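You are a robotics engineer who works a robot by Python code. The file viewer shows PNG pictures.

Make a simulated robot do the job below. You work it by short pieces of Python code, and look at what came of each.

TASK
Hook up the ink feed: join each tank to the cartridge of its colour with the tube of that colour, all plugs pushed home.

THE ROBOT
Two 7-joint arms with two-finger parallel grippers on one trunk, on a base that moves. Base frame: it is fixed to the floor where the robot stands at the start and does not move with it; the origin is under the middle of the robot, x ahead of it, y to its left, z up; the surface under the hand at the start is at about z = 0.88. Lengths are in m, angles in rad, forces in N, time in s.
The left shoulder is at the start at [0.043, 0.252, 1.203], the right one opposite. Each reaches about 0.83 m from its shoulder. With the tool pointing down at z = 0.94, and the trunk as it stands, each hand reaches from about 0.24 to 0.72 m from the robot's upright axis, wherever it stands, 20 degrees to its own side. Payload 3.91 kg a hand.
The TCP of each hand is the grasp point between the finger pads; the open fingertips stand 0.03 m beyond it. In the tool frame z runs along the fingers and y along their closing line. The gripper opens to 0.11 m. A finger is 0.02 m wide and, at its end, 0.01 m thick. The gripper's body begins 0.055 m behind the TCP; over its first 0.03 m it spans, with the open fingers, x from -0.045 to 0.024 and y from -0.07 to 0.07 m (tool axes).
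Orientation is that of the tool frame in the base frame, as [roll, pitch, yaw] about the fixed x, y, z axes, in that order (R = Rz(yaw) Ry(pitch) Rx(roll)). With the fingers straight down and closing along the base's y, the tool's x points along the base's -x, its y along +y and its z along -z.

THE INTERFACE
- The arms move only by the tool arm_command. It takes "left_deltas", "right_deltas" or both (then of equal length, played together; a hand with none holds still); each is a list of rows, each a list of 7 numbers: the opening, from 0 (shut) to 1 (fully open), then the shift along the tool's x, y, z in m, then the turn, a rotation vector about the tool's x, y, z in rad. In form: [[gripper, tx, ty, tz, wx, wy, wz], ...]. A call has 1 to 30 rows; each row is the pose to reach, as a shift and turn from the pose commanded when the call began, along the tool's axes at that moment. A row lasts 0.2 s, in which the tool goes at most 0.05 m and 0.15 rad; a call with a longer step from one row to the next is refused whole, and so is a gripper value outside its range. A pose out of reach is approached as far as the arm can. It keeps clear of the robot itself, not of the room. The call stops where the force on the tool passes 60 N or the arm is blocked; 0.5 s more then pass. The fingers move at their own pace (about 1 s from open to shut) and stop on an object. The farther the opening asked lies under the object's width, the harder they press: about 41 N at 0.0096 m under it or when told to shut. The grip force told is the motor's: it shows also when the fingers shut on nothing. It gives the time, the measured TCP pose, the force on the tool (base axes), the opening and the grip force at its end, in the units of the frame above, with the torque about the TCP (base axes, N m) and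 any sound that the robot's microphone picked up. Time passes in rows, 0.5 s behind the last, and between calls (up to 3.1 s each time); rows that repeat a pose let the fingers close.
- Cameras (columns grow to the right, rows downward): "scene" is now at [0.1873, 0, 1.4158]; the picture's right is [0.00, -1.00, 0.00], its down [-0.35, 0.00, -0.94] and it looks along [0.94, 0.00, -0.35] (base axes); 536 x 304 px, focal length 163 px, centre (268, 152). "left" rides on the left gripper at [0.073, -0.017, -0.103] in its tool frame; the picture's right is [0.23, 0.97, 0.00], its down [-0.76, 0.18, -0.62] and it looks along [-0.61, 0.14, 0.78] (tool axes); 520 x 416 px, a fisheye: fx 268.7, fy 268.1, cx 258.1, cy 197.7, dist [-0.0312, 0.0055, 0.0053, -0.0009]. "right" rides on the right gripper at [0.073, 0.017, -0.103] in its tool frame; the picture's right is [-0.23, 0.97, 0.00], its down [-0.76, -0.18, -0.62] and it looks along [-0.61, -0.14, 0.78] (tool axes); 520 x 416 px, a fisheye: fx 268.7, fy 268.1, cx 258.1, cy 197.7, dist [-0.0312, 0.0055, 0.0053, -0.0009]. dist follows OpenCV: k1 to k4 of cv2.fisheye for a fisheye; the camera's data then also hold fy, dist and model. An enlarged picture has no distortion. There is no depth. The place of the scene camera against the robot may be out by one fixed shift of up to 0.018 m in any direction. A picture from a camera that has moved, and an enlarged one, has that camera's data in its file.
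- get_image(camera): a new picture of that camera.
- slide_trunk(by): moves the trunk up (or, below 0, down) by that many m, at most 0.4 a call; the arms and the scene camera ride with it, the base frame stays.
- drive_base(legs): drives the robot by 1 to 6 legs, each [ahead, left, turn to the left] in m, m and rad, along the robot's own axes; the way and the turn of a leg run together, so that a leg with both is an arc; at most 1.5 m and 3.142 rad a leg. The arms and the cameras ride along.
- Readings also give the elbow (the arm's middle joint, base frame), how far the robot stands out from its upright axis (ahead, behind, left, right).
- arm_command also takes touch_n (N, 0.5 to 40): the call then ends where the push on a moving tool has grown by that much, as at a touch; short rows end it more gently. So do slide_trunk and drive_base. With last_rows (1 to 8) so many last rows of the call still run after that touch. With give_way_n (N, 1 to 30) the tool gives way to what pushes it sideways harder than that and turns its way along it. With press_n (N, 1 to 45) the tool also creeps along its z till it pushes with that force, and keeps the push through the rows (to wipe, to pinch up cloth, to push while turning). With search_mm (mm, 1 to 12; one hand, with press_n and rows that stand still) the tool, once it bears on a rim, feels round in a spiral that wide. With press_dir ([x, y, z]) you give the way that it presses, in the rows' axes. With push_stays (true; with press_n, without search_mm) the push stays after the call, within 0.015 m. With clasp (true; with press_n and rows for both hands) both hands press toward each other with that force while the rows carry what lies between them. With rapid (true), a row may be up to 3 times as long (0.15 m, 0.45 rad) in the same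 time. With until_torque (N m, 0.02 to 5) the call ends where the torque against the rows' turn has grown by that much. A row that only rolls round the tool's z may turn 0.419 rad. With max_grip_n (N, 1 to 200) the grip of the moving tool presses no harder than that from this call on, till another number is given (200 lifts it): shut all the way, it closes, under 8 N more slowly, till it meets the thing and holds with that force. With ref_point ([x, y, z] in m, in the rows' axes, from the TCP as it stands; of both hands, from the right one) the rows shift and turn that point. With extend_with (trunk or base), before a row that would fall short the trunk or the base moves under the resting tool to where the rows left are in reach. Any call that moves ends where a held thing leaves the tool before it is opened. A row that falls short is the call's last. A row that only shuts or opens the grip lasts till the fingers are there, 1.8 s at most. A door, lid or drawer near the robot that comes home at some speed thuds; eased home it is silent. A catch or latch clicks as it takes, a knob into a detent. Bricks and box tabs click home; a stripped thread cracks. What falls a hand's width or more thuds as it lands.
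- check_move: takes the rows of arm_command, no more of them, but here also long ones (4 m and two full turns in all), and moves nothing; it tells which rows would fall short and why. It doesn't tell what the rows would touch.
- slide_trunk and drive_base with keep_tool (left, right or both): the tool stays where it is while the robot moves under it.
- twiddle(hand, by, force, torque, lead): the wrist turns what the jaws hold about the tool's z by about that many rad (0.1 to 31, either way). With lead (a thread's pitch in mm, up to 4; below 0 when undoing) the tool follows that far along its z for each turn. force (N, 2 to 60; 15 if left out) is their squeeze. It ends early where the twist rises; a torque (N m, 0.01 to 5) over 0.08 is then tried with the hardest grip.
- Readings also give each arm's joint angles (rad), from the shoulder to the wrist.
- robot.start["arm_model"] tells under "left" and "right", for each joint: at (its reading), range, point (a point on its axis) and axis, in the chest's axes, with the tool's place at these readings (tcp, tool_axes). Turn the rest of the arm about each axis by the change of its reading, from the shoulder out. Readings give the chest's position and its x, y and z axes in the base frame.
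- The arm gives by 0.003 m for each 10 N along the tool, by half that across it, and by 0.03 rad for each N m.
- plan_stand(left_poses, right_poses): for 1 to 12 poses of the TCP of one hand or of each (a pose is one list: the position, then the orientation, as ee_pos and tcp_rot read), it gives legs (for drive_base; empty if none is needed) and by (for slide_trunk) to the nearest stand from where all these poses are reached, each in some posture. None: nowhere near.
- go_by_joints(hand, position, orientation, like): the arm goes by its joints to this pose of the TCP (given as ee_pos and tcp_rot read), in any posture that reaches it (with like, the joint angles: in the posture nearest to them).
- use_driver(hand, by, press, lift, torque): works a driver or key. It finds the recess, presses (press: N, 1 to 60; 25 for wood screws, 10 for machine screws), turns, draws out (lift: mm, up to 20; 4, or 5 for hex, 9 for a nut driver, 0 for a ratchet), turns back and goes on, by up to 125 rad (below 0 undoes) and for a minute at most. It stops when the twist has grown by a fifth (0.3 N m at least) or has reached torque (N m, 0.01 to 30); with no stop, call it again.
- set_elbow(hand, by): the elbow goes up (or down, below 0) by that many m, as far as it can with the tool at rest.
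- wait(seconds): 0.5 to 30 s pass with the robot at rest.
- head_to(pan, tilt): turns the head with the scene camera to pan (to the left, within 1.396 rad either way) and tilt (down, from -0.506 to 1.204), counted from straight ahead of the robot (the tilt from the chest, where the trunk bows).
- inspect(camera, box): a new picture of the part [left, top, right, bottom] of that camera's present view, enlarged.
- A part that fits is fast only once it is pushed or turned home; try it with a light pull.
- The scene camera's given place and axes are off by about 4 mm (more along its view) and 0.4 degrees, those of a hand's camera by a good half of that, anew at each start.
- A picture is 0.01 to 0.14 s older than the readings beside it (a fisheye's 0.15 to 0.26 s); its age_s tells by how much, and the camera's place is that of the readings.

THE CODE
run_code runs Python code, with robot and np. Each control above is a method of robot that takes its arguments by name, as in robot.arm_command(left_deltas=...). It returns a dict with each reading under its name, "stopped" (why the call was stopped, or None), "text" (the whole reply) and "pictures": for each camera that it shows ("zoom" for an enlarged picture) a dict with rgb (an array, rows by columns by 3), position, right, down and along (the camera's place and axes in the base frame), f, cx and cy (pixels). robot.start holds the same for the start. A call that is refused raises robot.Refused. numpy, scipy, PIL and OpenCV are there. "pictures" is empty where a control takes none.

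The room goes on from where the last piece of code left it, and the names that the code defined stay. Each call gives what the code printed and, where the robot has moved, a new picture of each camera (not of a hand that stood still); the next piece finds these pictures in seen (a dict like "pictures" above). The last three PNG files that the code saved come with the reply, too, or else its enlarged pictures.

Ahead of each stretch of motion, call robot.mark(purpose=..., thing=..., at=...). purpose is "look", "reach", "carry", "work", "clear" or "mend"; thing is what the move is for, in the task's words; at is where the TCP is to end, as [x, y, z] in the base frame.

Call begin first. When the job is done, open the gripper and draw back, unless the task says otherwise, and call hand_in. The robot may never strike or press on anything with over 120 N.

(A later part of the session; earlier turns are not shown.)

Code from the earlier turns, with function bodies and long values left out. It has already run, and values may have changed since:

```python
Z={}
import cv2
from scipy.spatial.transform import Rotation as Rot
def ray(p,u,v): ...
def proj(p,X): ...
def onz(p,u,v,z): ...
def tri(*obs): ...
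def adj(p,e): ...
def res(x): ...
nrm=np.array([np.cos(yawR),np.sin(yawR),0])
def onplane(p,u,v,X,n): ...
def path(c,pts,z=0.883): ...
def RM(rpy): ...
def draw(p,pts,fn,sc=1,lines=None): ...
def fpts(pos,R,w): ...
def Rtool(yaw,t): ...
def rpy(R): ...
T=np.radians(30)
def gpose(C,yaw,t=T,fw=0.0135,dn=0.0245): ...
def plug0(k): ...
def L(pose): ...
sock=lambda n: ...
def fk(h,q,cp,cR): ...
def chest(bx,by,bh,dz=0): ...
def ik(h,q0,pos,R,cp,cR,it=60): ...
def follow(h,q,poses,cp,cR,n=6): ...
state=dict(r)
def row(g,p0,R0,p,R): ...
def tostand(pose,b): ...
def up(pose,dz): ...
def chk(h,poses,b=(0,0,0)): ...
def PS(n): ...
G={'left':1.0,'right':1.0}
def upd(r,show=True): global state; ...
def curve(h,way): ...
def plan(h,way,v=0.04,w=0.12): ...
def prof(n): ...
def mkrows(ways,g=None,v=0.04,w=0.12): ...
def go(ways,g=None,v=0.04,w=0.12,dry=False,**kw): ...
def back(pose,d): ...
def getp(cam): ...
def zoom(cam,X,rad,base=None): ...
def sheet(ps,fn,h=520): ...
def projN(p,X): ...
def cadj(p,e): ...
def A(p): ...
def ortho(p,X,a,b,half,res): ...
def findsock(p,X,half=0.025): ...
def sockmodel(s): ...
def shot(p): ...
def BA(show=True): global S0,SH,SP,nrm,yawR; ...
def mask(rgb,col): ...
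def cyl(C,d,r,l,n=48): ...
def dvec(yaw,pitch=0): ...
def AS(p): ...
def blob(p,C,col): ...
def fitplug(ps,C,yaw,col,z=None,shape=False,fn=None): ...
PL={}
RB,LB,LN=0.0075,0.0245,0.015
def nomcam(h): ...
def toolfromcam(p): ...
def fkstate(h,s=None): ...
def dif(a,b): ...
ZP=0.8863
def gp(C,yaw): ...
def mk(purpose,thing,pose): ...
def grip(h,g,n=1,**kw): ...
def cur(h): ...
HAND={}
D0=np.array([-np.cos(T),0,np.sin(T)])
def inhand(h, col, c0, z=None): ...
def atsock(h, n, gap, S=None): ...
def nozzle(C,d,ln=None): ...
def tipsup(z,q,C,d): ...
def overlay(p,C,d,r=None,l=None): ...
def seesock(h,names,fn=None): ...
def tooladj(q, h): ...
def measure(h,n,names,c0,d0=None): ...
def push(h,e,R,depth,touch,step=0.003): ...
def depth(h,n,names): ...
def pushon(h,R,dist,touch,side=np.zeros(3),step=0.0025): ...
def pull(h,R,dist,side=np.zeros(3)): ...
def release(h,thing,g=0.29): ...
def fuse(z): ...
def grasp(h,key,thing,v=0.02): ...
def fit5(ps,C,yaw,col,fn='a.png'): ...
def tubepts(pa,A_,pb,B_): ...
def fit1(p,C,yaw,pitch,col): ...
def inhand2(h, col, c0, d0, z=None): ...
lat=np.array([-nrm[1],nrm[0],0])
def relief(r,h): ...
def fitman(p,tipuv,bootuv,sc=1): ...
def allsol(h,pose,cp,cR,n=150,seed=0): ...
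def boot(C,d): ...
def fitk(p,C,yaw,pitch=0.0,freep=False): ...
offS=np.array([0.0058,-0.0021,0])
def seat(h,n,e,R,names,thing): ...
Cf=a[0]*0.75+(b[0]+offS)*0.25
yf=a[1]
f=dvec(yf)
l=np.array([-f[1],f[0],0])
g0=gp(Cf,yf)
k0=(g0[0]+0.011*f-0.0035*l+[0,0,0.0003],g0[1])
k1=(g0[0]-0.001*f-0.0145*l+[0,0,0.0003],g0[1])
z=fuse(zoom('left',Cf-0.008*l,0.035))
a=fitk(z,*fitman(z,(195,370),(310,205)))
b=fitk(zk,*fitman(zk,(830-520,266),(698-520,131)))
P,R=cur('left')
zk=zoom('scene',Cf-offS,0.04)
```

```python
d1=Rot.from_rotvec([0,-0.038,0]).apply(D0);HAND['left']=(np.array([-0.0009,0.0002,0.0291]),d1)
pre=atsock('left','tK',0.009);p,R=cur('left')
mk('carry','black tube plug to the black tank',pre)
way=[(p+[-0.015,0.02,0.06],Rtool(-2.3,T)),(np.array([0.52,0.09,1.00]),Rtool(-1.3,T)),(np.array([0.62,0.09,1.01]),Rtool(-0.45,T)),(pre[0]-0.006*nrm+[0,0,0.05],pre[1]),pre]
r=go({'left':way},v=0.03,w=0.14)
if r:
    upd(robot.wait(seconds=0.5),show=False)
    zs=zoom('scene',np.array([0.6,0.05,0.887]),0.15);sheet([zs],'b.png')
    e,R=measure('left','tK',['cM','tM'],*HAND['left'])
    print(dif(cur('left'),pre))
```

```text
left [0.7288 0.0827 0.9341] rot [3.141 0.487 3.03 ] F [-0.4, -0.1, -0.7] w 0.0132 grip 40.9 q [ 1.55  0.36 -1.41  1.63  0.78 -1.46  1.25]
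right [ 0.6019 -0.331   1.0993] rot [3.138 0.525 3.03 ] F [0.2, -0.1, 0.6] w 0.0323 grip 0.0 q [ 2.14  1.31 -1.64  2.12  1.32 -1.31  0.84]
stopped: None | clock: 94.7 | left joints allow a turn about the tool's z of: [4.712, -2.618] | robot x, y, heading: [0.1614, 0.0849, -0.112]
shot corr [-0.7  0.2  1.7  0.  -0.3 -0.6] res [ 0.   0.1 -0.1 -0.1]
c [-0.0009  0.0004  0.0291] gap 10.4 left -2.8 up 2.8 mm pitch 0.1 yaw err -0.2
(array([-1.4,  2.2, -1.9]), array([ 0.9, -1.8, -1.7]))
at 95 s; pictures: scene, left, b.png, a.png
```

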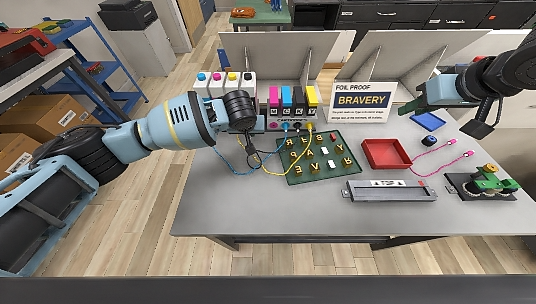

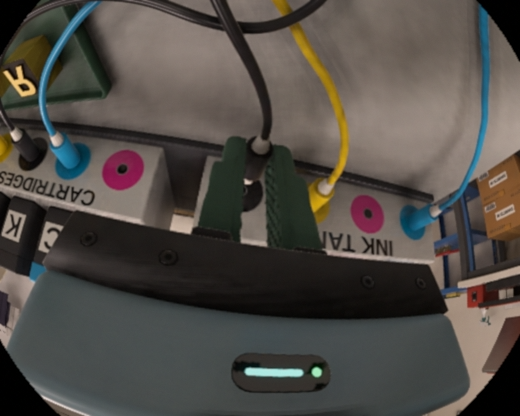

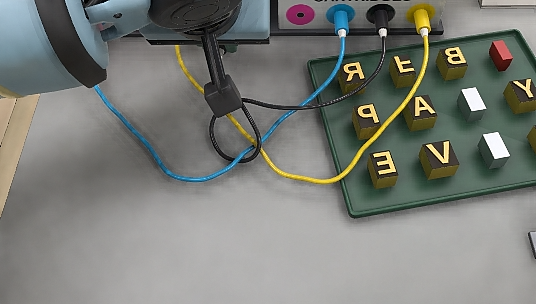

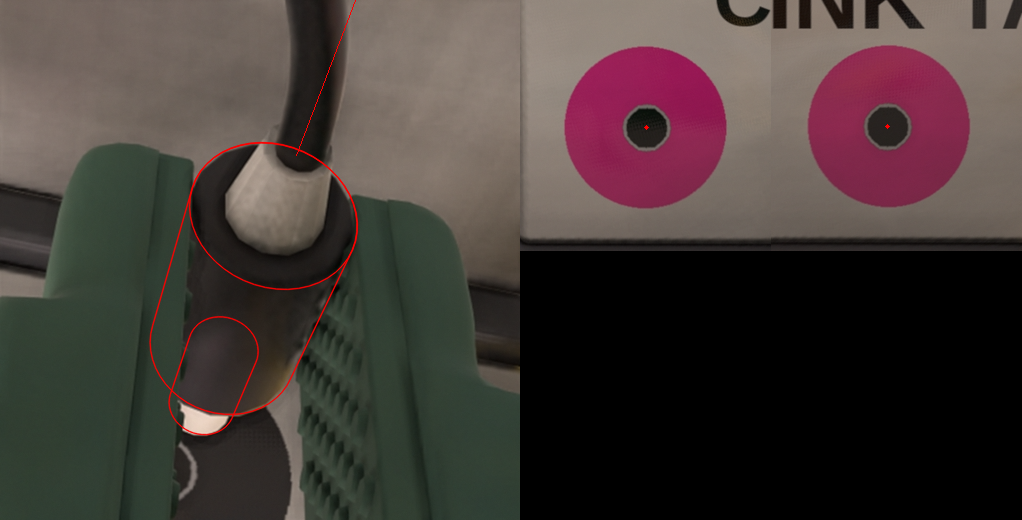

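```python
e=e+0.0003*lat-[0,0,0.0001]
e,R=seat('left','tK',e,R,['cM','tM'],'black plug into the black tank')
```

```text
left [0.7538 0.0786 0.9365] rot [3.138 0.472 3.031] F [-14.4, 4.2, -2.1] w 0.0132 grip 41.1 q [ 1.57  0.31 -1.39  1.5   0.82 -1.43  1.17]
right [ 0.6009 -0.332   1.1008] rot [3.138 0.527 3.03 ] F [-0.3, -0.8, 0.2] w 0.0323 grip 0.1 q [ 2.14  1.31 -1.64  2.12  1.32 -1.31  0.84]
stopped: None | clock: 97.8 | left joints allow a turn about the tool's z of: [4.538, -2.618] | robot x, y, heading: [0.1613, 0.0849, -0.112] | heard: snap
F along -14.8 left 2.6 up -2.1 [0.11, 0.35, 0.1]
left [0.7534 0.0788 0.936 ] rot [-3.141  0.487  3.03 ] F [3.7, -1.0, -3.8] w 0.0132 grip 40.6 q [ 1.58  0.32 -1.41  1.52  0.81 -1.42  1.19]
right [ 0.6028 -0.3313  1.0992] rot [3.138 0.525 3.03 ] F [-0.5, -0.2, 0.6] w 0.0323 grip 0.2 q [ 2.14  1.31 -1.64  2.11  1.32 -1.31  0.84]
stopped: None | clock: 98.7 | left joints allow a turn about the tool's z of: [4.538, -2.618] | robot x, y, heading: [0.1615, 0.0848, -0.112]
F along 3.8 left -0.6 up -3.8 [-0.02, 0.07, 0.02]
shot corr [ 1.1 -0.8  0.2  0.2  0.4 -0. ] res [ 0. -0.  0. -0.]
depth 14.7 left -0.1 up 0.0
at 99 s; pictures: scene, left, a.png
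```

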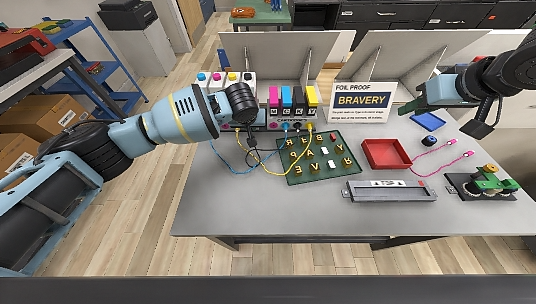

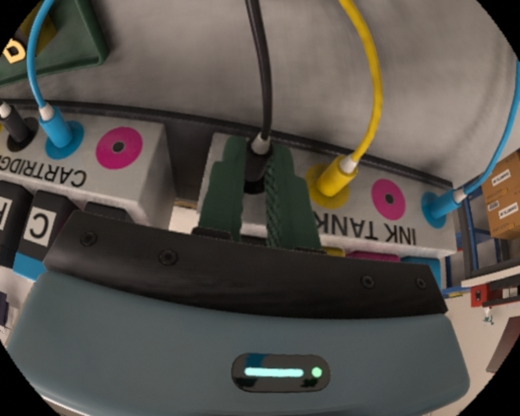

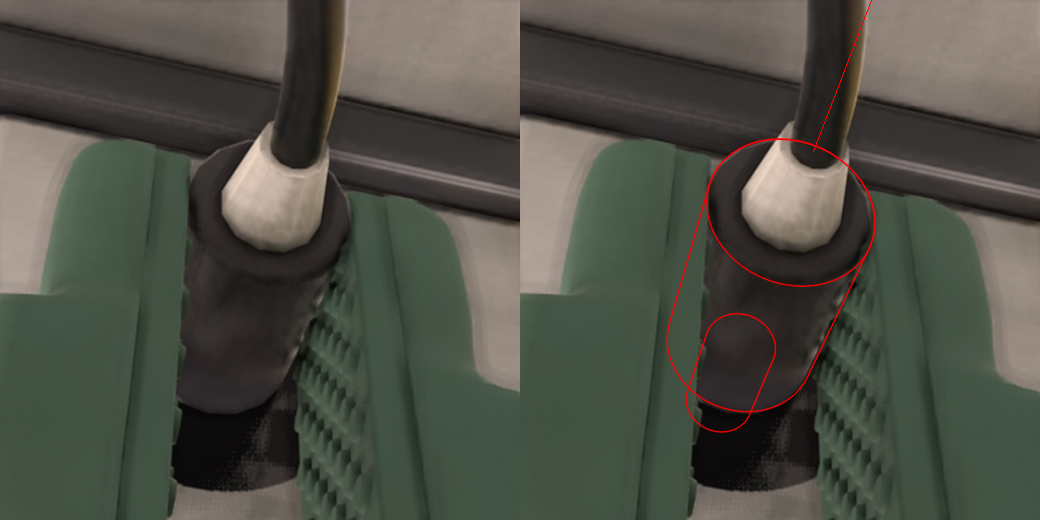

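```python
Z['4sm']=zoom('scene',np.array([0.54,-0.60,0.90]),0.12)
Z['4rm']=zoom('right',np.array([0.58,-0.62,0.89]),0.11)
Z['4sc']=zoom('scene',np.array([0.52,-0.31,0.89]),0.16)
sheet([cv2.resize(Z['4sm']['rgb'],None,fx=2,fy=2,interpolation=cv2.INTER_CUBIC)],'a.png');sheet([Z['4rm'],Z['4sc']],'b.png')
sheet([cv2.resize(Z['r_mag']['rgb'],None,fx=2,fy=2,interpolation=cv2.INTER_CUBIC)],'c.png')
```

```text
at 99 s; pictures: a.png, b.png, c.png
```

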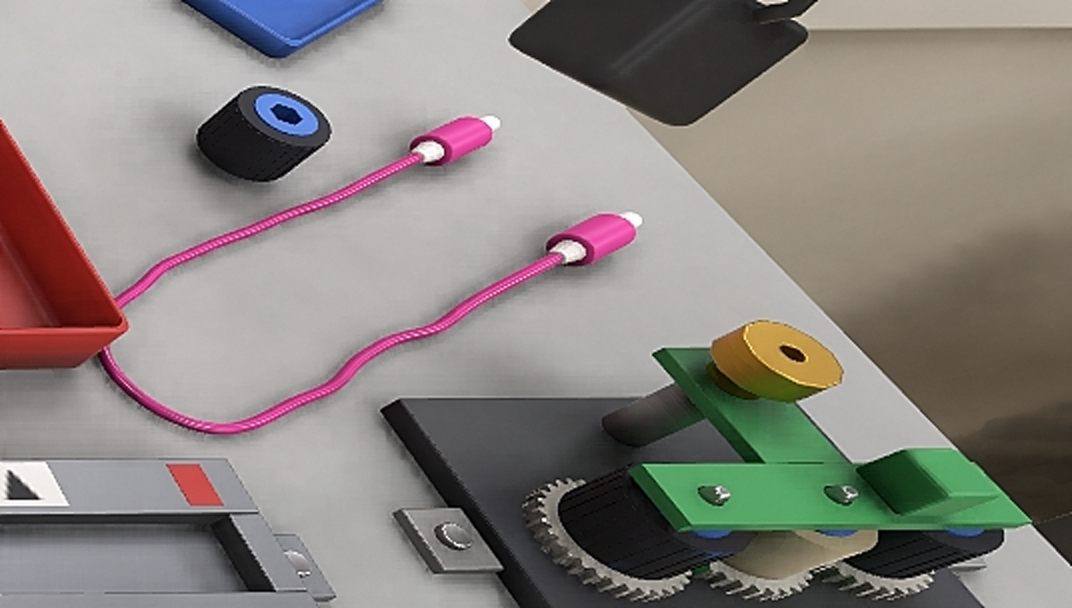

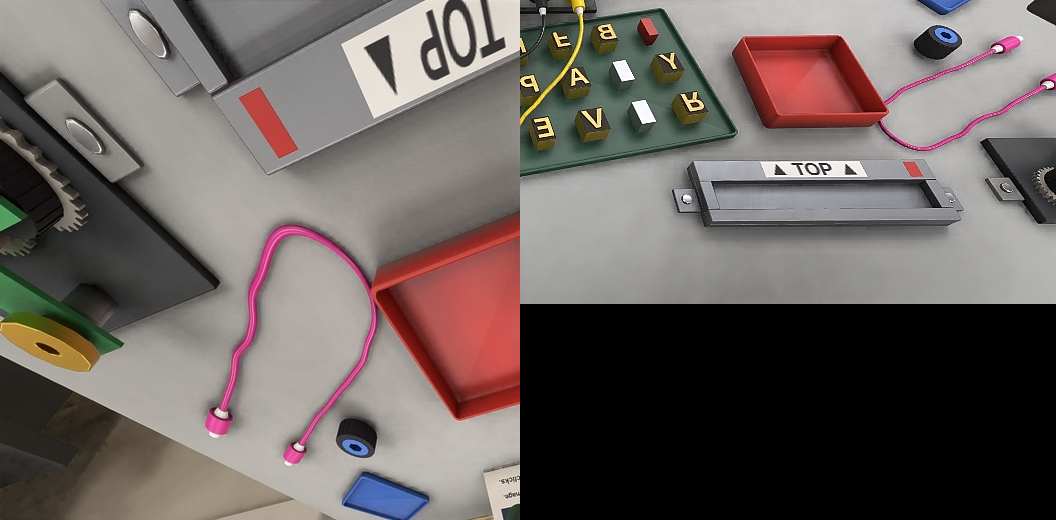

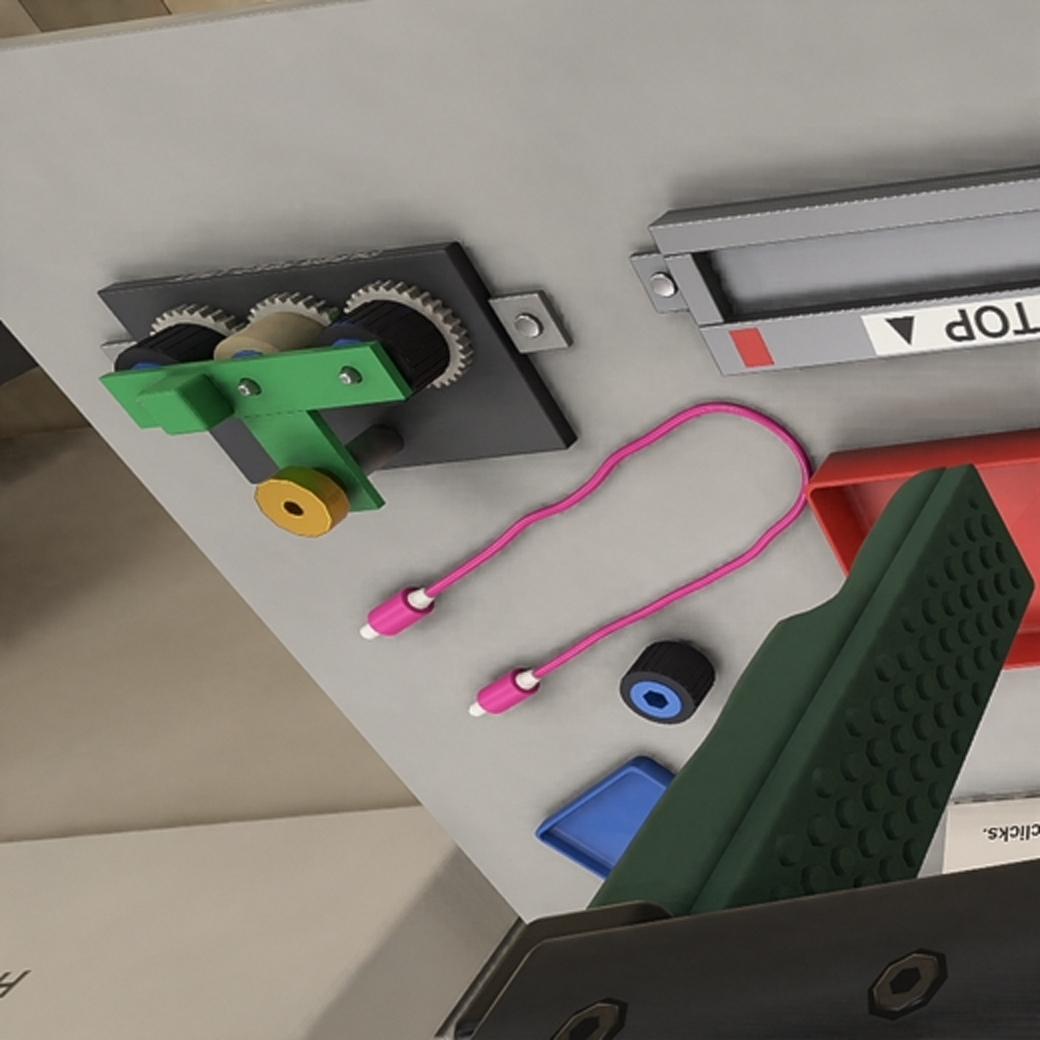

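```python
a_,b_=AS(Z['r_mag']),AS(fuse(Z['4rm']))
OBS={}
for n,u1,u2 in[('wheel',(293,508),(48,349)),('plate corner',(384,503),(123,346)),('roller',(655,699),(356,447)),('red corner',(806,487),(373,291)),('base corner',(566,449),(218,285))]:
    OBS[n],err=tri((a_,u1[0]/2,u1[1]/2),(b_,*u2));print(n,OBS[n],err)
print('wheel rim',[np.linalg.norm(onz(b_,*uv,OBS['wheel'][2])-OBS['wheel']) for uv in[(99,364),(0,333),(75,372)]])
print('green bar',onz(a_,410/2,393/2,OBS['plate corner'][2]),onz(a_,102/2,376/2,OBS['plate corner'][2]),onz(a_,160/2,410/2,OBS['plate corner'][2]+0.02))
zf=fuse(Z['4rm'])
PL['m1']=fitplug([Z['r_mag'],zf],*plug0('m1'),'m');PL['m2']=fitplug([Z['r_mag'],zf],*plug0('m2'),'m',fn='a.png')
th=np.linspace(0,2*np.pi,24)
W=np.r_[OBS['wheel']+0.018*np.c_[np.cos(th),np.sin(th),0*th],[OBS['plate corner']],[OBS['plate corner']+[0,-0.03,0]]]
def gdist(pose,W):
    P,R=pose;X=(W-P)@R
    def bd(lo,hi):return np.linalg.norm(np.maximum(0,np.maximum(np.array(lo)-X,X-np.array(hi))),axis=1).min()
    return round(bd([-0.045,-0.07,-0.085],[0.024,0.07,-0.055]),4),round(bd([-0.05,-0.075,-0.12],[0.028,0.075,-0.085]),4),round(bd([0.05,-0.045,-0.15],[0.11,0.045,-0.085]),4)
for t in(30,26,22):
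    tt=np.radians(t);R=Rtool(PL['m2'][1],tt);pose=(PL['m2'][0]-R@np.array([-0.0003,0,0.0285]),R)
    print(t,gdist(pose,W),gdist(back(pose,0.03),W))
```

```text
wheel [ 0.4928 -0.5976  0.9492] [0.0002 0.0002]
plate corner [ 0.5079 -0.5856  0.9274] [0.0006 0.0006]
roller [ 0.6389 -0.556   0.9095] [0.0006 0.0006]
red corner [ 0.5465 -0.4202  0.9132] [0. 0.]
base corner [ 0.5143 -0.5218  0.8946] [0.0016 0.0016]
wheel rim [np.float64(0.01695389118440381), np.float64(0.013393955651834738), np.float64(0.013739500936787394)]
green bar [ 0.4669 -0.5385  0.9274] [ 0.434  -0.649   0.9274] [ 0.4459 -0.6153  0.9474]
plug [ 0.6305 -0.6467  0.8888] yaw -71.3 [0.0075 0.0245] rms 0.99
plug [ 0.5749 -0.6622  0.8894] yaw -72.9 [0.0075 0.0245] rms 0.91
30 (np.float64(0.0046), np.float64(0.0244), np.float64(0.0124)) (np.float64(0.0264), np.float64(0.0503), np.float64(0.0413))
26 (np.float64(0.0105), np.float64(0.0298), np.float64(0.0163)) (np.float64(0.0316), np.float64(0.0568), np.float64(0.0456))
22 (np.float64(0.0165), np.float64(0.0348), np.float64(0.0208)) (np.float64(0.0364), np.float64(0.0627), np.float64(0.0503))
at 99 s; pictures: a.png
```

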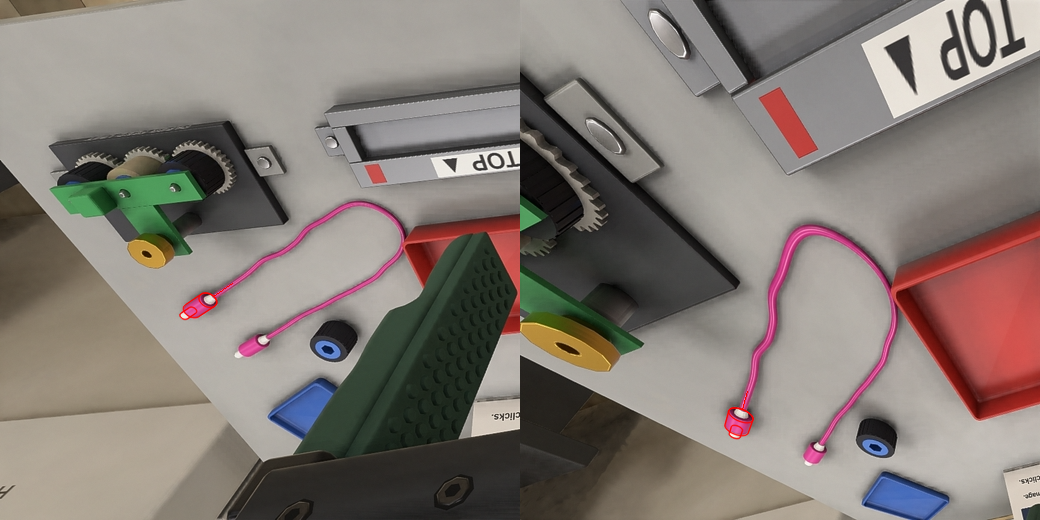

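```python
T2=np.radians(23)
def gpt(C,yaw,t):
    # grasp with the rear fingertip corner 6.2 mm under the plug's axis and the front one 3.2 mm behind the body's front
    f=dvec(yaw);dn=0.03*np.cos(t)+0.01*np.sin(t)-0.0062;fw=0.03*np.sin(t)+0.01*np.cos(t)+0.0032-LB/2
    return np.array(C)-fw*f+[0,0,dn],Rtool(yaw,t)
for k in('m1','m2'):PL[k][0][2]=ZP
gm1=gpt(*PL['m1'],T);gm2=gpt(*PL['m2'],T2)
holdR=(np.array([0.45,-0.65,1.04]),Rtool(-1.2,T2))
for b in[(0.11,-0.40,-0.112),(0.11,-0.40,-0.35),(0.115,-0.36,-0.5),(0.12,-0.30,-0.6),(0.12,-0.33,-0.4)]:
    cp,cR=chest(*b);print(b)
    Rz=Rot.from_euler('z',b[2]).as_matrix();loc=lambda v:np.array([b[0],b[1],0])+Rz@np.array(v)
    for h,seq in[('right',[up(gm2,0.1),gm2,holdR,(loc([0.42,-0.12,1.19]),Rtool(b[2],T2))]),('left',[up(gm1,0.1),gm1,(loc([0.42,0.12,1.19]),Rtool(b[2],T))])]:
        for q,e_,el in follow(h,state[h+'_joint angles'],seq,cp,cR):print(' ',h,q.round(2),round(e_,4),el.round(2))
```

```text
(0.11, -0.4, -0.112)
  right [ 2.02  0.58 -1.77  1.85  1.37 -1.72  2.42] 0.0 [ 0.4  -0.84  1.23]
  right [ 1.79  0.56 -1.78  1.79  1.16 -1.64  2.44] 0.0 [ 0.4  -0.84  1.16]
  right [ 2.19  0.71 -1.83  2.33  1.5  -1.73  2.67] 0.0 [ 0.36 -0.88  1.27]
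  right [ 2.37  0.63 -1.54  2.11  1.65 -1.6   1.48] 0.0 [ 0.36 -0.85  1.33]
  left [ 1.73 -0.1  -1.39  1.15  1.28 -1.15  0.1 ] 0.0 [ 0.5  -0.25  1.15]
  left [ 1.56 -0.12 -1.44  1.06  1.17 -1.02  0.03] 0.0 [ 0.48 -0.26  1.09]
  left [ 2.27  0.63 -1.43  2.19  1.49 -1.68  1.54] 0.0 [ 0.46 -0.01  1.31]
(0.11, -0.4, -0.35)
  right [ 2.01  0.25 -1.75  1.59  1.36 -1.67  2.25] 0.0 [ 0.35 -0.81  1.23]
  right [ 1.8   0.23 -1.78  1.52  1.17 -1.59  2.27] 0.0 [ 0.36 -0.81  1.16]
  right [ 2.18  0.43 -1.81  2.12  1.48 -1.66  2.51] 0.0 [ 0.31 -0.86  1.28]
  right [ 2.37  0.63 -1.54  2.11  1.65 -1.6   1.48] 0.0 [ 0.24 -0.9   1.33]
  left [ 1.71  0.25 -1.38  1.48  1.2  -1.2   0.33] 0.0 [ 0.56 -0.24  1.14]
  left [ 1.53  0.23 -1.41  1.4   1.06 -1.07  0.28] 0.0 [ 0.54 -0.24  1.09]
  left [ 2.27  0.63 -1.43  2.19  1.49 -1.68  1.54] 0.0 [ 0.54 -0.11  1.31]
(0.115, -0.36, -0.5)
  right [ 1.98  0.14 -1.72  1.45  1.31 -1.63  2.08] 0.0 [ 0.31 -0.78  1.22]
  right [ 1.78  0.12 -1.75  1.38  1.13 -1.55  2.1 ] 0.0 [ 0.32 -0.77  1.15]
  right [ 2.14  0.38 -1.78  2.02  1.42 -1.65  2.32] 0.0 [ 0.26 -0.84  1.27]
  right [ 2.37  0.63 -1.54  2.11  1.65 -1.6   1.48] 0.0 [ 0.17 -0.87  1.33]
  left [ 1.7   0.35 -1.37  1.54  1.16 -1.21  0.44] 0.0 [ 0.59 -0.24  1.14]
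  left [ 1.53  0.33 -1.41  1.46  1.01 -1.08  0.41] 0.0 [ 0.58 -0.23  1.09]
  left [ 2.27  0.63 -1.44  2.19  1.49 -1.68  1.54] 0.0 [ 0.59 -0.13  1.31]
(0.12, -0.3, -0.6)
  right [ 1.95  0.12 -1.69  1.34  1.26 -1.6   1.89] 0.0 [ 0.28 -0.73  1.22]
  right [ 1.75  0.1  -1.71  1.27  1.08 -1.51  1.91] 0.0 [ 0.28 -0.72  1.15]
  right [ 2.08  0.42 -1.74  1.93  1.35 -1.63  2.1 ] 0.0 [ 0.21 -0.8   1.25]
  right [ 2.36  0.63 -1.53  2.11  1.65 -1.61  1.48] 0.0 [ 0.13 -0.82  1.33]
  left [ 1.71  0.31 -1.37  1.44  1.13 -1.22  0.48] 0.0 [ 0.6  -0.24  1.15]
  left [ 1.54  0.29 -1.4   1.36  0.99 -1.08  0.45] 0.0 [ 0.59 -0.23  1.09]
  left [ 2.27  0.63 -1.44  2.19  1.49 -1.68  1.54] 0.0 [ 0.61 -0.12  1.31]
(0.12, -0.33, -0.4)
  right [ 1.99  0.36 -1.73  1.6   1.3  -1.65  2.11] 0.0 [ 0.32 -0.79  1.22]
  right [ 1.78  0.34 -1.75  1.53  1.12 -1.56  2.14] 0.0 [ 0.32 -0.78  1.16]
  right [ 2.13  0.6  -1.78  2.13  1.39 -1.68  2.32] 0.0 [ 0.26 -0.84  1.26]
  right [ 2.36  0.63 -1.54  2.11  1.65 -1.61  1.48] 0.0 [ 0.23 -0.84  1.33]
  left [ 1.72  0.11 -1.38  1.29  1.18 -1.19  0.34] 0.0 [ 0.56 -0.24  1.15]
  left [ 1.55  0.08 -1.42  1.21  1.05 -1.05  0.3 ] 0.0 [ 0.55 -0.24  1.09]
  left [ 2.27  0.63 -1.43  2.19  1.49 -1.68  1.54] 0.0 [ 0.57 -0.06  1.31]
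at 99 s; pictures: none, as the robot has not moved
```

```python
def base():return np.array(state['robot x, y, heading'])
def fromstand(pose,b_to,b_now):
    p,R=tostand(pose,b_to);Rz=Rot.from_euler('z',b_now[2]).as_matrix();return np.array([b_now[0],b_now[1],0])+Rz@p,Rz@R
def legto(b):
    n=base();th=b[2]-n[2];m=n[2]+th/2;d=np.array(b[:2])-n[:2];k=1 if abs(th)<1e-3 else (th/2)/np.sin(th/2)
    return [float(k*(d[0]*np.cos(m)+d[1]*np.sin(m))),float(k*(-d[0]*np.sin(m)+d[1]*np.cos(m))),float(th)]
B1=base().copy();B2=np.array([0.115,-0.37,-0.30])
release('left','black plug',g=0.27)
p,R=cur('left')
trR=fromstand((back(gm2,0.05)[0]*[1,1,0]+[0.005,0,1.09],Rtool(-1.1,T2)),B2,B1)
trL=fromstand((np.array([0.62,-0.36,1.09]),Rtool(-0.6,T)),B2,B1)
print(trR[0],trL[0],legto(B2))
mk('reach','magenta tube plugs',gm2)
r=go({'left':[up(back((p,R),0.06),0.03),(np.array([0.66,0.15,1.08]),R),trL],'right':[trR]},g={'left':0.3,'right':0.3})
if r:
    r=upd(robot.drive_base(legs=[legto(B2)]))
```

```text
[ 0.6582 -0.0875  1.09  ] [0.6557 0.189  1.09  ] [0.047699282169217525, -0.4554433764227406, -0.188]
left [0.6535 0.187  1.0918] rot [3.14  0.523 2.733] F [0.5, 0.9, 0.6] w 0.0329 grip 0.0 q [ 1.69  0.77 -1.16  2.16  1.14 -1.6   0.99]
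right [ 0.6563 -0.0855  1.0892] rot [-3.132  0.4    2.235] F [0.0, -0.2, 0.7] w 0.0323 grip 0.0 q [ 2.09  0.39 -1.63  1.72  1.41 -1.77  2.09]
stopped: None | clock: 102.5 | left joints allow a turn about the tool's z of: [4.014, -2.269] | right joints allow a turn about the tool's z of: [0.873, -5.061] | robot x, y, heading: [0.1614, 0.0849, -0.112]
left [ 0.6232 -0.3498  1.0922] rot [3.141 0.523 2.548] F [-0.4, 0.6, -0.2] w 0.0329 grip 0.0 q [ 1.69  0.77 -1.15  2.16  1.14 -1.6   0.99]
right [ 0.5741 -0.6182  1.0888] rot [-3.13   0.401  2.048] F [-0.1, -0.2, 0.0] w 0.0323 grip 0.0 q [ 2.09  0.4  -1.63  1.73  1.41 -1.77  2.09]
stopped: None | clock: 107.3 | robot x, y, heading: [0.1197, -0.361, -0.29]
at 107 s; pictures: scene, right, left
```

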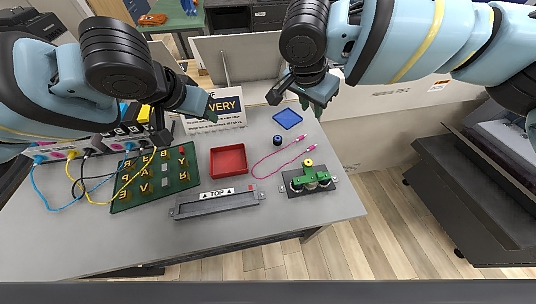

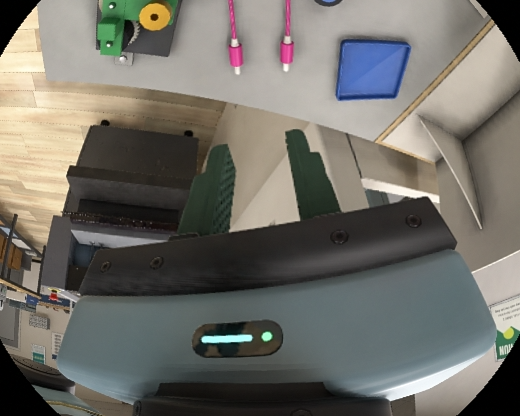

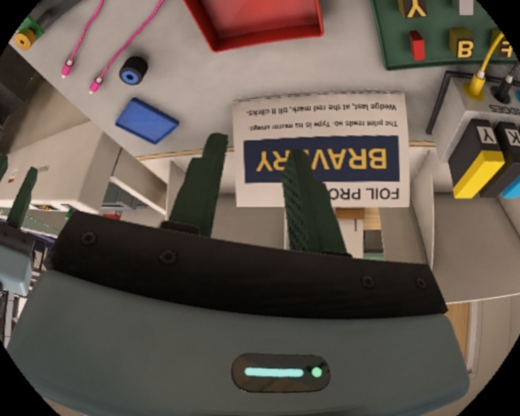

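```python
zr=fuse(zoom('right',(PL['m1'][0]+PL['m2'][0])/2,0.055));zl=fuse(zoom('left',(PL['m1'][0]+PL['m2'][0])/2,0.055))
for k in('m1','m2'):
    PL[k]=fitplug([zr,zl,zf],*PL[k],'m')
pr_=fuse(dict(getp('right'),cam='right'))
print('wheel',tri((AS(pr_),157,19),(AS(zf),48,349),(AS(Z['r_mag']),146.5,254)))
ZM=(PL['m1'][0][2]+PL['m2'][0][2])/2;print(ZM)
gm2=gpt(*PL['m2'],T2);print(gdist(gm2,W))
pre=back(gm2,0.04)
r=go({'right':[up(pre,0.05),pre]},v=0.035)
upd(robot.wait(seconds=0.5),show=False)
z=fuse(zoom('right',PL['m2'][0],0.035))
a=fitplug([z],*PL['m2'],'m',z=ZP);a2=fitplug([z,zr,zl],*PL['m2'],'m')
sheet([overlay(z,a2[0],dvec(a2[1])),zoom('scene',OBS['wheel']+[0.03,-0.02,0],0.09)],'a.png')
```

```text
plug [ 0.6332 -0.6489  0.8865] yaw -73.1 [0.0075 0.0245] rms 1.78
plug [ 0.5774 -0.6657  0.8864] yaw -73.5 [0.0075 0.0245] rms 2.01
wheel (array([ 0.4947, -0.6045,  0.9436]), array([0.0015, 0.0018, 0.0004]))
0.8864538635709523
(np.float64(0.0161), np.float64(0.0298), np.float64(0.0158))
left [ 0.6234 -0.3497  1.0922] rot [3.14  0.527 2.547] F [0.2, 0.5, -0.3] w 0.0329 grip 0.1 q [ 1.69  0.77 -1.15  2.16  1.14 -1.61  0.99]
right [ 0.5682 -0.6401  0.9486] rot [3.14  0.402 1.859] F [-0.3, 0.4, 0.2] w 0.0323 grip 0.1 q [ 1.87  0.41 -1.76  1.7   1.21 -1.64  2.31]
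stopped: None | clock: 109.1 | right joints allow a turn about the tool's z of: [0.698, -5.236] | robot x, y, heading: [0.1197, -0.3611, -0.29]
plug [ 0.578  -0.6642  0.8863] yaw -73.4 [0.0075 0.0245] rms 0.71
plug [ 0.5782 -0.6661  0.8851] yaw -73.4 [0.0075 0.0245] rms 1.74
at 110 s; pictures: scene, right, a.png
```

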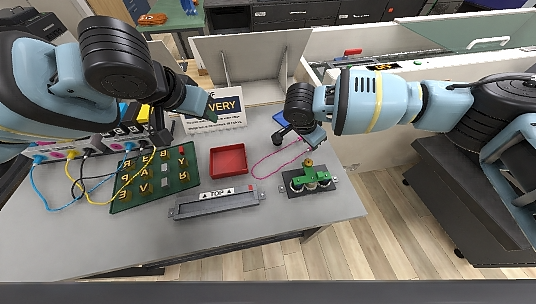

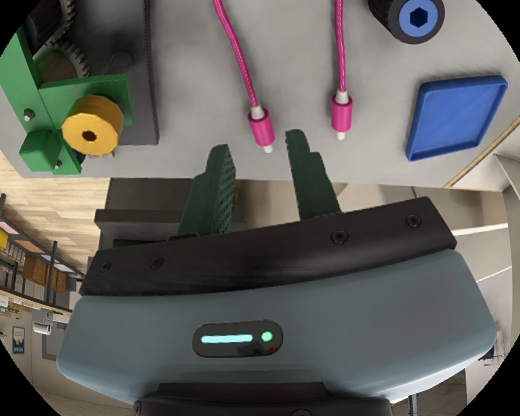

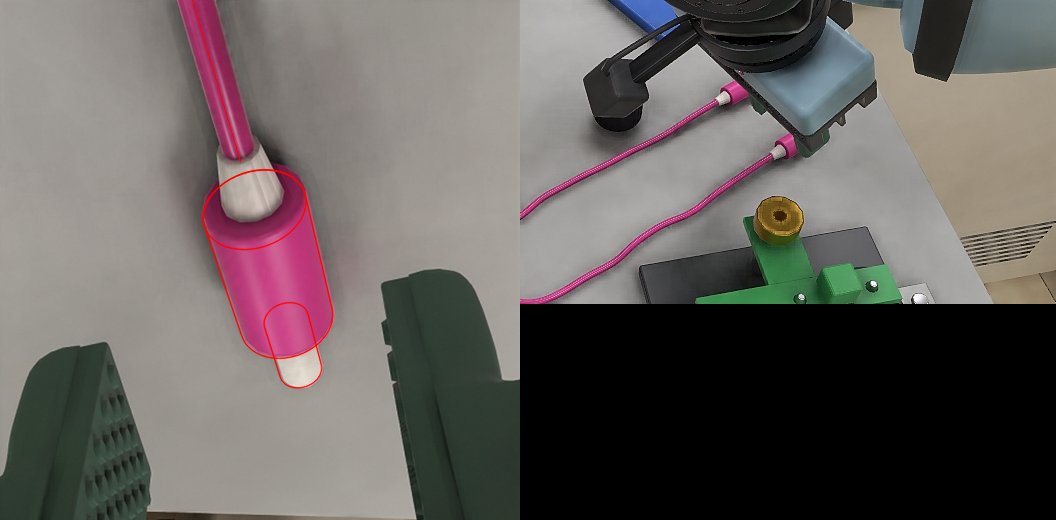

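```python
def grasp2(h,key,thing,t,v=0.02):
    tg=gpt(*PL[key],t);mk('reach',thing,tg)
    rows=mkrows({h:[tg]},v=v);k=h+'_deltas';last=rows[k][-1]
    c=robot.check_move(**rows)['text']
    if 'every row is in reach' not in c:print(c);return
    rows[k]+=[list(last),[0.0]+last[1:]];G[h]=0.0
    r=upd(robot.arm_command(**rows));P,R=cur(h);c=R.T@(PL[key][0]-P);print('err',dif((P,R),tg),'plug in tool',c)
    c[1]=0;d=R.T@dvec(PL[key][1]);d[1]=0;d/=np.linalg.norm(d);inhand2(h,'m',c,d);return r
pz=fuse(dict(getp('right'),cam='right'))
wh,err=tri((AS(pz),90,135),(AS(pr_),157,19));print('wheel',wh,err)
W2=np.r_[wh+0.016*np.c_[np.cos(th),np.sin(th),0*th]]
PL['m2']=(np.array([0.578,-0.6648,ZP]),a[1]);gm2=gpt(*PL['m2'],T2);dd_=gdist(gm2,W2);print(dd_)
if min(dd_)>0.008:r=grasp2('right','m2','magenta tube plug',T2)
```

```text
wheel [ 0.4953 -0.6024  0.9447] [0.0017 0.0017]
(np.float64(0.0145), np.float64(0.0342), np.float64(0.0227))
left [ 0.6234 -0.3497  1.0921] rot [3.14  0.524 2.549] F [0.1, 0.6, -0.6] w 0.0329 grip 0.0 q [ 1.69  0.77 -1.15  2.16  1.14 -1.61  0.99]
right [ 0.5756 -0.6533  0.9133] rot [3.14  0.402 1.859] F [-0.2, 0.6, -0.1] w 0.0133 grip 41.4 q [ 1.82  0.41 -1.81  1.64  1.16 -1.56  2.28]
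stopped: None | clock: 111.0 | right joints allow a turn about the tool's z of: [1.047, -5.236] | robot x, y, heading: [0.1197, -0.3611, -0.29]
err (array([0.9, 1.3, 0.3]), array([-0.1, -1.6, -0.5])) plug in tool [-0.0018 -0.0012  0.0286]
c [-0.002   0.0001  0.0285] finger corner behind body front by 4.3 mm
at 111 s; pictures: scene, right, a.png
```

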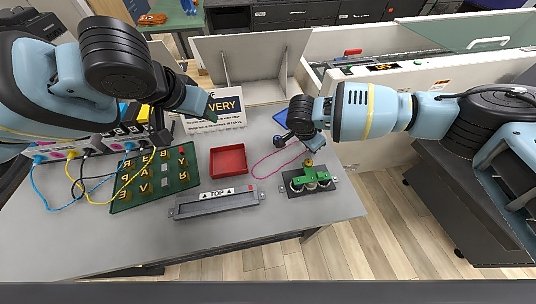

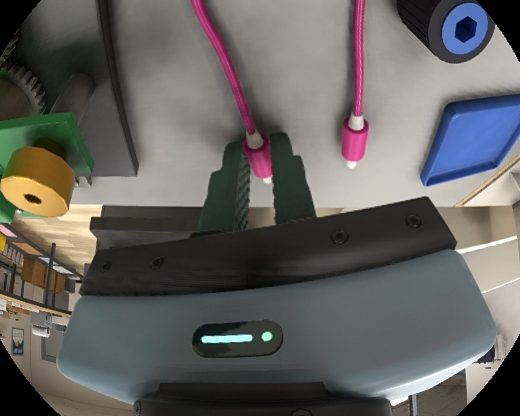

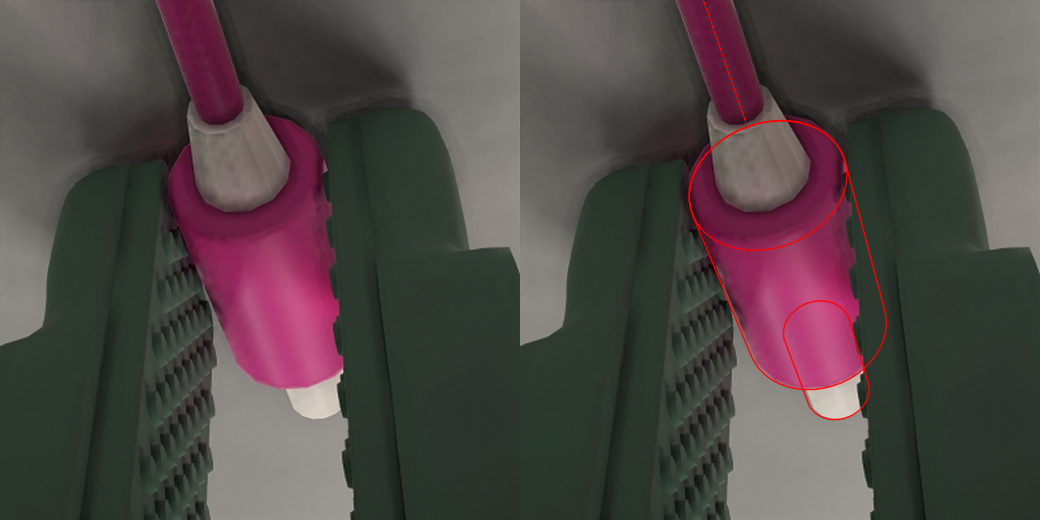

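```python
def go2(ways,delay,v=0.04,w=0.12,dry=False,**kw):
    rr={h:mkrows({h:ways[h]},None,v,w)[h+'_deltas'] for h in ways}
    rr={h:[[float(G[h]),0,0,0,0,0,0]]*delay.get(h,0)+rr[h] for h in rr};n=max(len(a) for a in rr.values())
    rows={h+'_deltas':a+[a[-1]]*(n-len(a)) for h,a in rr.items()}
    c=robot.check_move(**rows)['text']
    if dry or 'every row is in reach' not in c:print('CHECK',n,c);return None
    return upd(robot.arm_command(**rows,**kw))
HAND['right']=(HAND['right'][0]+[0.0002,0,0.0002],Rot.from_rotvec([0,-0.012,0]).apply(HAND['right'][1]))
p,R=cur('right');holdR=(np.array([0.465,-0.645,1.05]),Rtool(-1.3,T2))
PL['m1'][0][2]=ZP;gm1=gpt(*PL['m1'],T);pre=back(gm1,0.055)
mk('reach','magenta tube, second plug',gm1)
r=go2({'right':[(p+[0,0.005,0.12],R),holdR],'left':[(pre[0]+[0.015,0.04,0.11],Rtool(-1.1,T)),pre]},{'left':3},v=0.035)
if r:
    upd(robot.wait(seconds=0.5),show=False)
    z=fuse(zoom('left',PL['m1'][0],0.05));sheet([overlay(z,PL['m1'][0],dvec(PL['m1'][1]))],'a.png')
```

```text
left [ 0.6223 -0.6098  0.9596] rot [-3.138  0.521  1.873] F [-0.3, 0.0, 0.7] w 0.0329 grip 0.1 q [ 1.57  0.11 -1.34  1.36  1.09 -1.17  0.23]
right [ 0.4652 -0.6483  1.0525] rot [3.141 0.399 1.837] F [1.2, 0.7, 0.1] w 0.0133 grip 40.5 q [ 2.1   0.61 -1.71  2.14  1.46 -1.79  2.51]
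stopped: None | clock: 114.5 | left joints allow a turn about the tool's z of: [3.316, -3.142] | right joints allow a turn about the tool's z of: [0.524, -5.411] | robot x, y, heading: [0.1197, -0.3611, -0.29]
at 115 s; pictures: scene, right, left, a.png
```

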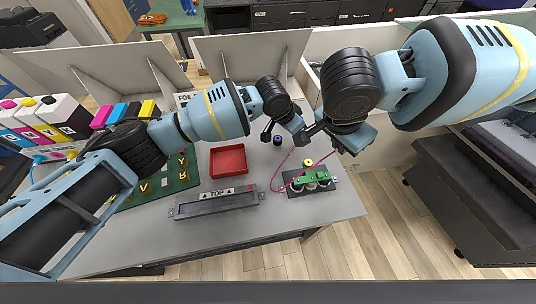

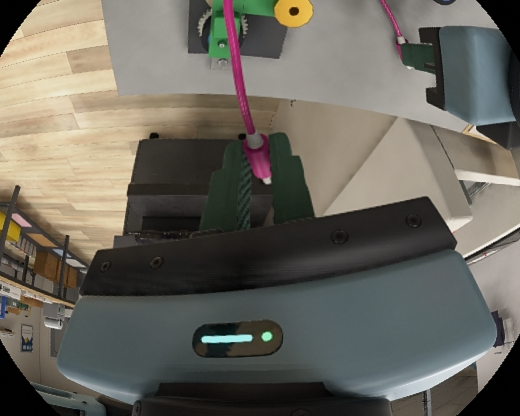

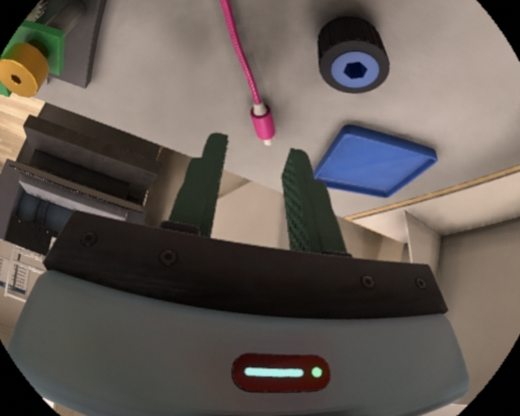

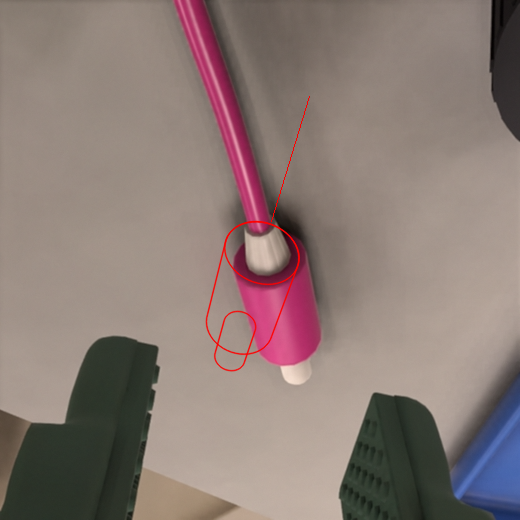

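```python
a=fitplug([z],PL['m1'][0]+[0.006,0,0],np.radians(-52),'m',z=ZP+0.0005)
zr=fuse(zoom('right',a[0],0.04))
print(fit1(z,a[0],a[1],0,'m'))
sheet([overlay(z,a[0],dvec(a[1])),overlay(zr,a[0],dvec(a[1]))],'b.png')
PL['m1']=(a[0]*[1,1,0]+[0,0,ZP+0.0003],a[1]);gm1=gpt(*PL['m1'],T);print(gdist(gm1,np.r_[W,W2]))
r=go({'left':[back(gm1,0.025)]},v=0.02,w=0.1)
upd(robot.wait(seconds=0.5),show=False)
z=fuse(zoom('left',PL['m1'][0],0.035));a=fitplug([z],*PL['m1'],'m',z=ZP+0.0005)
sheet([overlay(z,a[0],dvec(a[1]))],'a.png')
```

```text
plug [ 0.6397 -0.6478  0.8868] yaw -51.2 [0.0075 0.0245] rms 1.09
plug [ 0.6397 -0.6479  0.8865] yaw,pitch [-50.8239   1.1995] rms 0.46
[ 0.6397 -0.6479  0.8865 -0.887   0.0209]
(np.float64(0.0435), np.float64(0.0391), np.float64(0.0203))
left [ 0.6229 -0.6273  0.9311] rot [3.139 0.523 2.244] F [0.0, -0.2, -0.7] w 0.0329 grip 0.0 q [ 1.53  0.01 -1.4   1.29  0.85 -1.21  0.69]
right [ 0.4653 -0.6482  1.0524] rot [3.141 0.399 1.837] F [0.3, 0.3, -0.4] w 0.0133 grip 40.7 q [ 2.1   0.61 -1.71  2.14  1.46 -1.78  2.51]
stopped: None | clock: 116.4 | left joints allow a turn about the tool's z of: [4.014, -2.793] | robot x, y, heading: [0.1197, -0.361, -0.29]
plug [ 0.6391 -0.6474  0.8868] yaw -49.9 [0.0075 0.0245] rms 1.11
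at 117 s; pictures: scene, left, b.png, a.png
```

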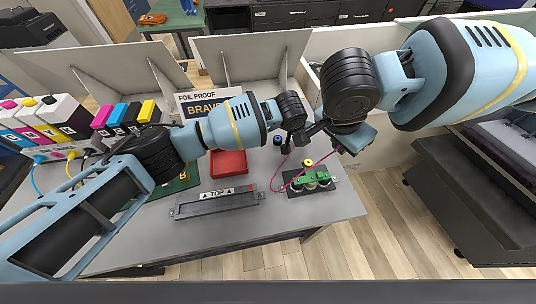

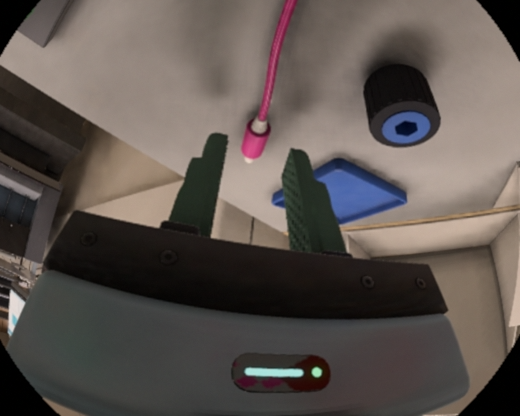

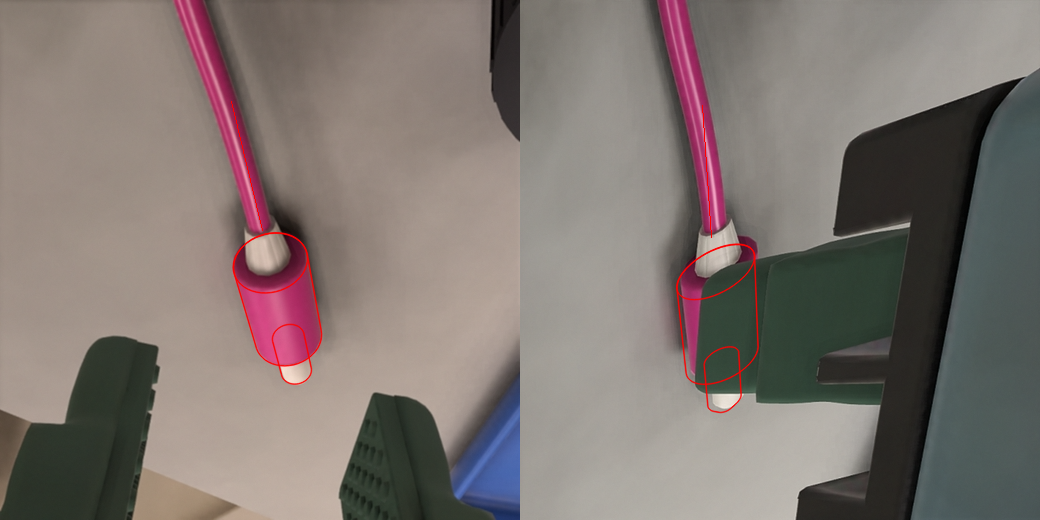

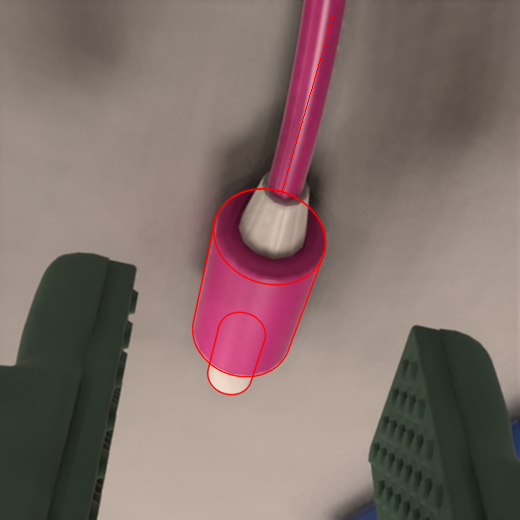

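```python
PL['m1']=(np.array([0.6393,-0.6475,ZP+0.0005]),np.radians(-50.4))
r=grasp2('left','m1','magenta tube, second plug',T)
```

```text
left [ 0.6289 -0.6363  0.913 ] rot [3.136 0.524 2.26 ] F [0.1, -0.1, 0.2] w 0.0136 grip 40.5 q [ 1.51 -0.04 -1.4   1.2   0.82 -1.17  0.68]
right [ 0.4651 -0.6483  1.0524] rot [3.141 0.399 1.837] F [0.3, -0.2, -0.4] w 0.0133 grip 40.7 q [ 2.1   0.61 -1.71  2.14  1.46 -1.78  2.51]
stopped: None | clock: 118.5 | left joints allow a turn about the tool's z of: [3.84, -2.793] | robot x, y, heading: [0.1197, -0.3611, -0.29]
err (array([-0.5, -0.1,  2.3]), array([ 3.5, -3.3,  1.2])) plug in tool [0.0006 0.0003 0.0309]
c [0.0001 0.0005 0.0303] finger corner behind body front by 3.6 mm
at 119 s; pictures: scene, left, a.png
```

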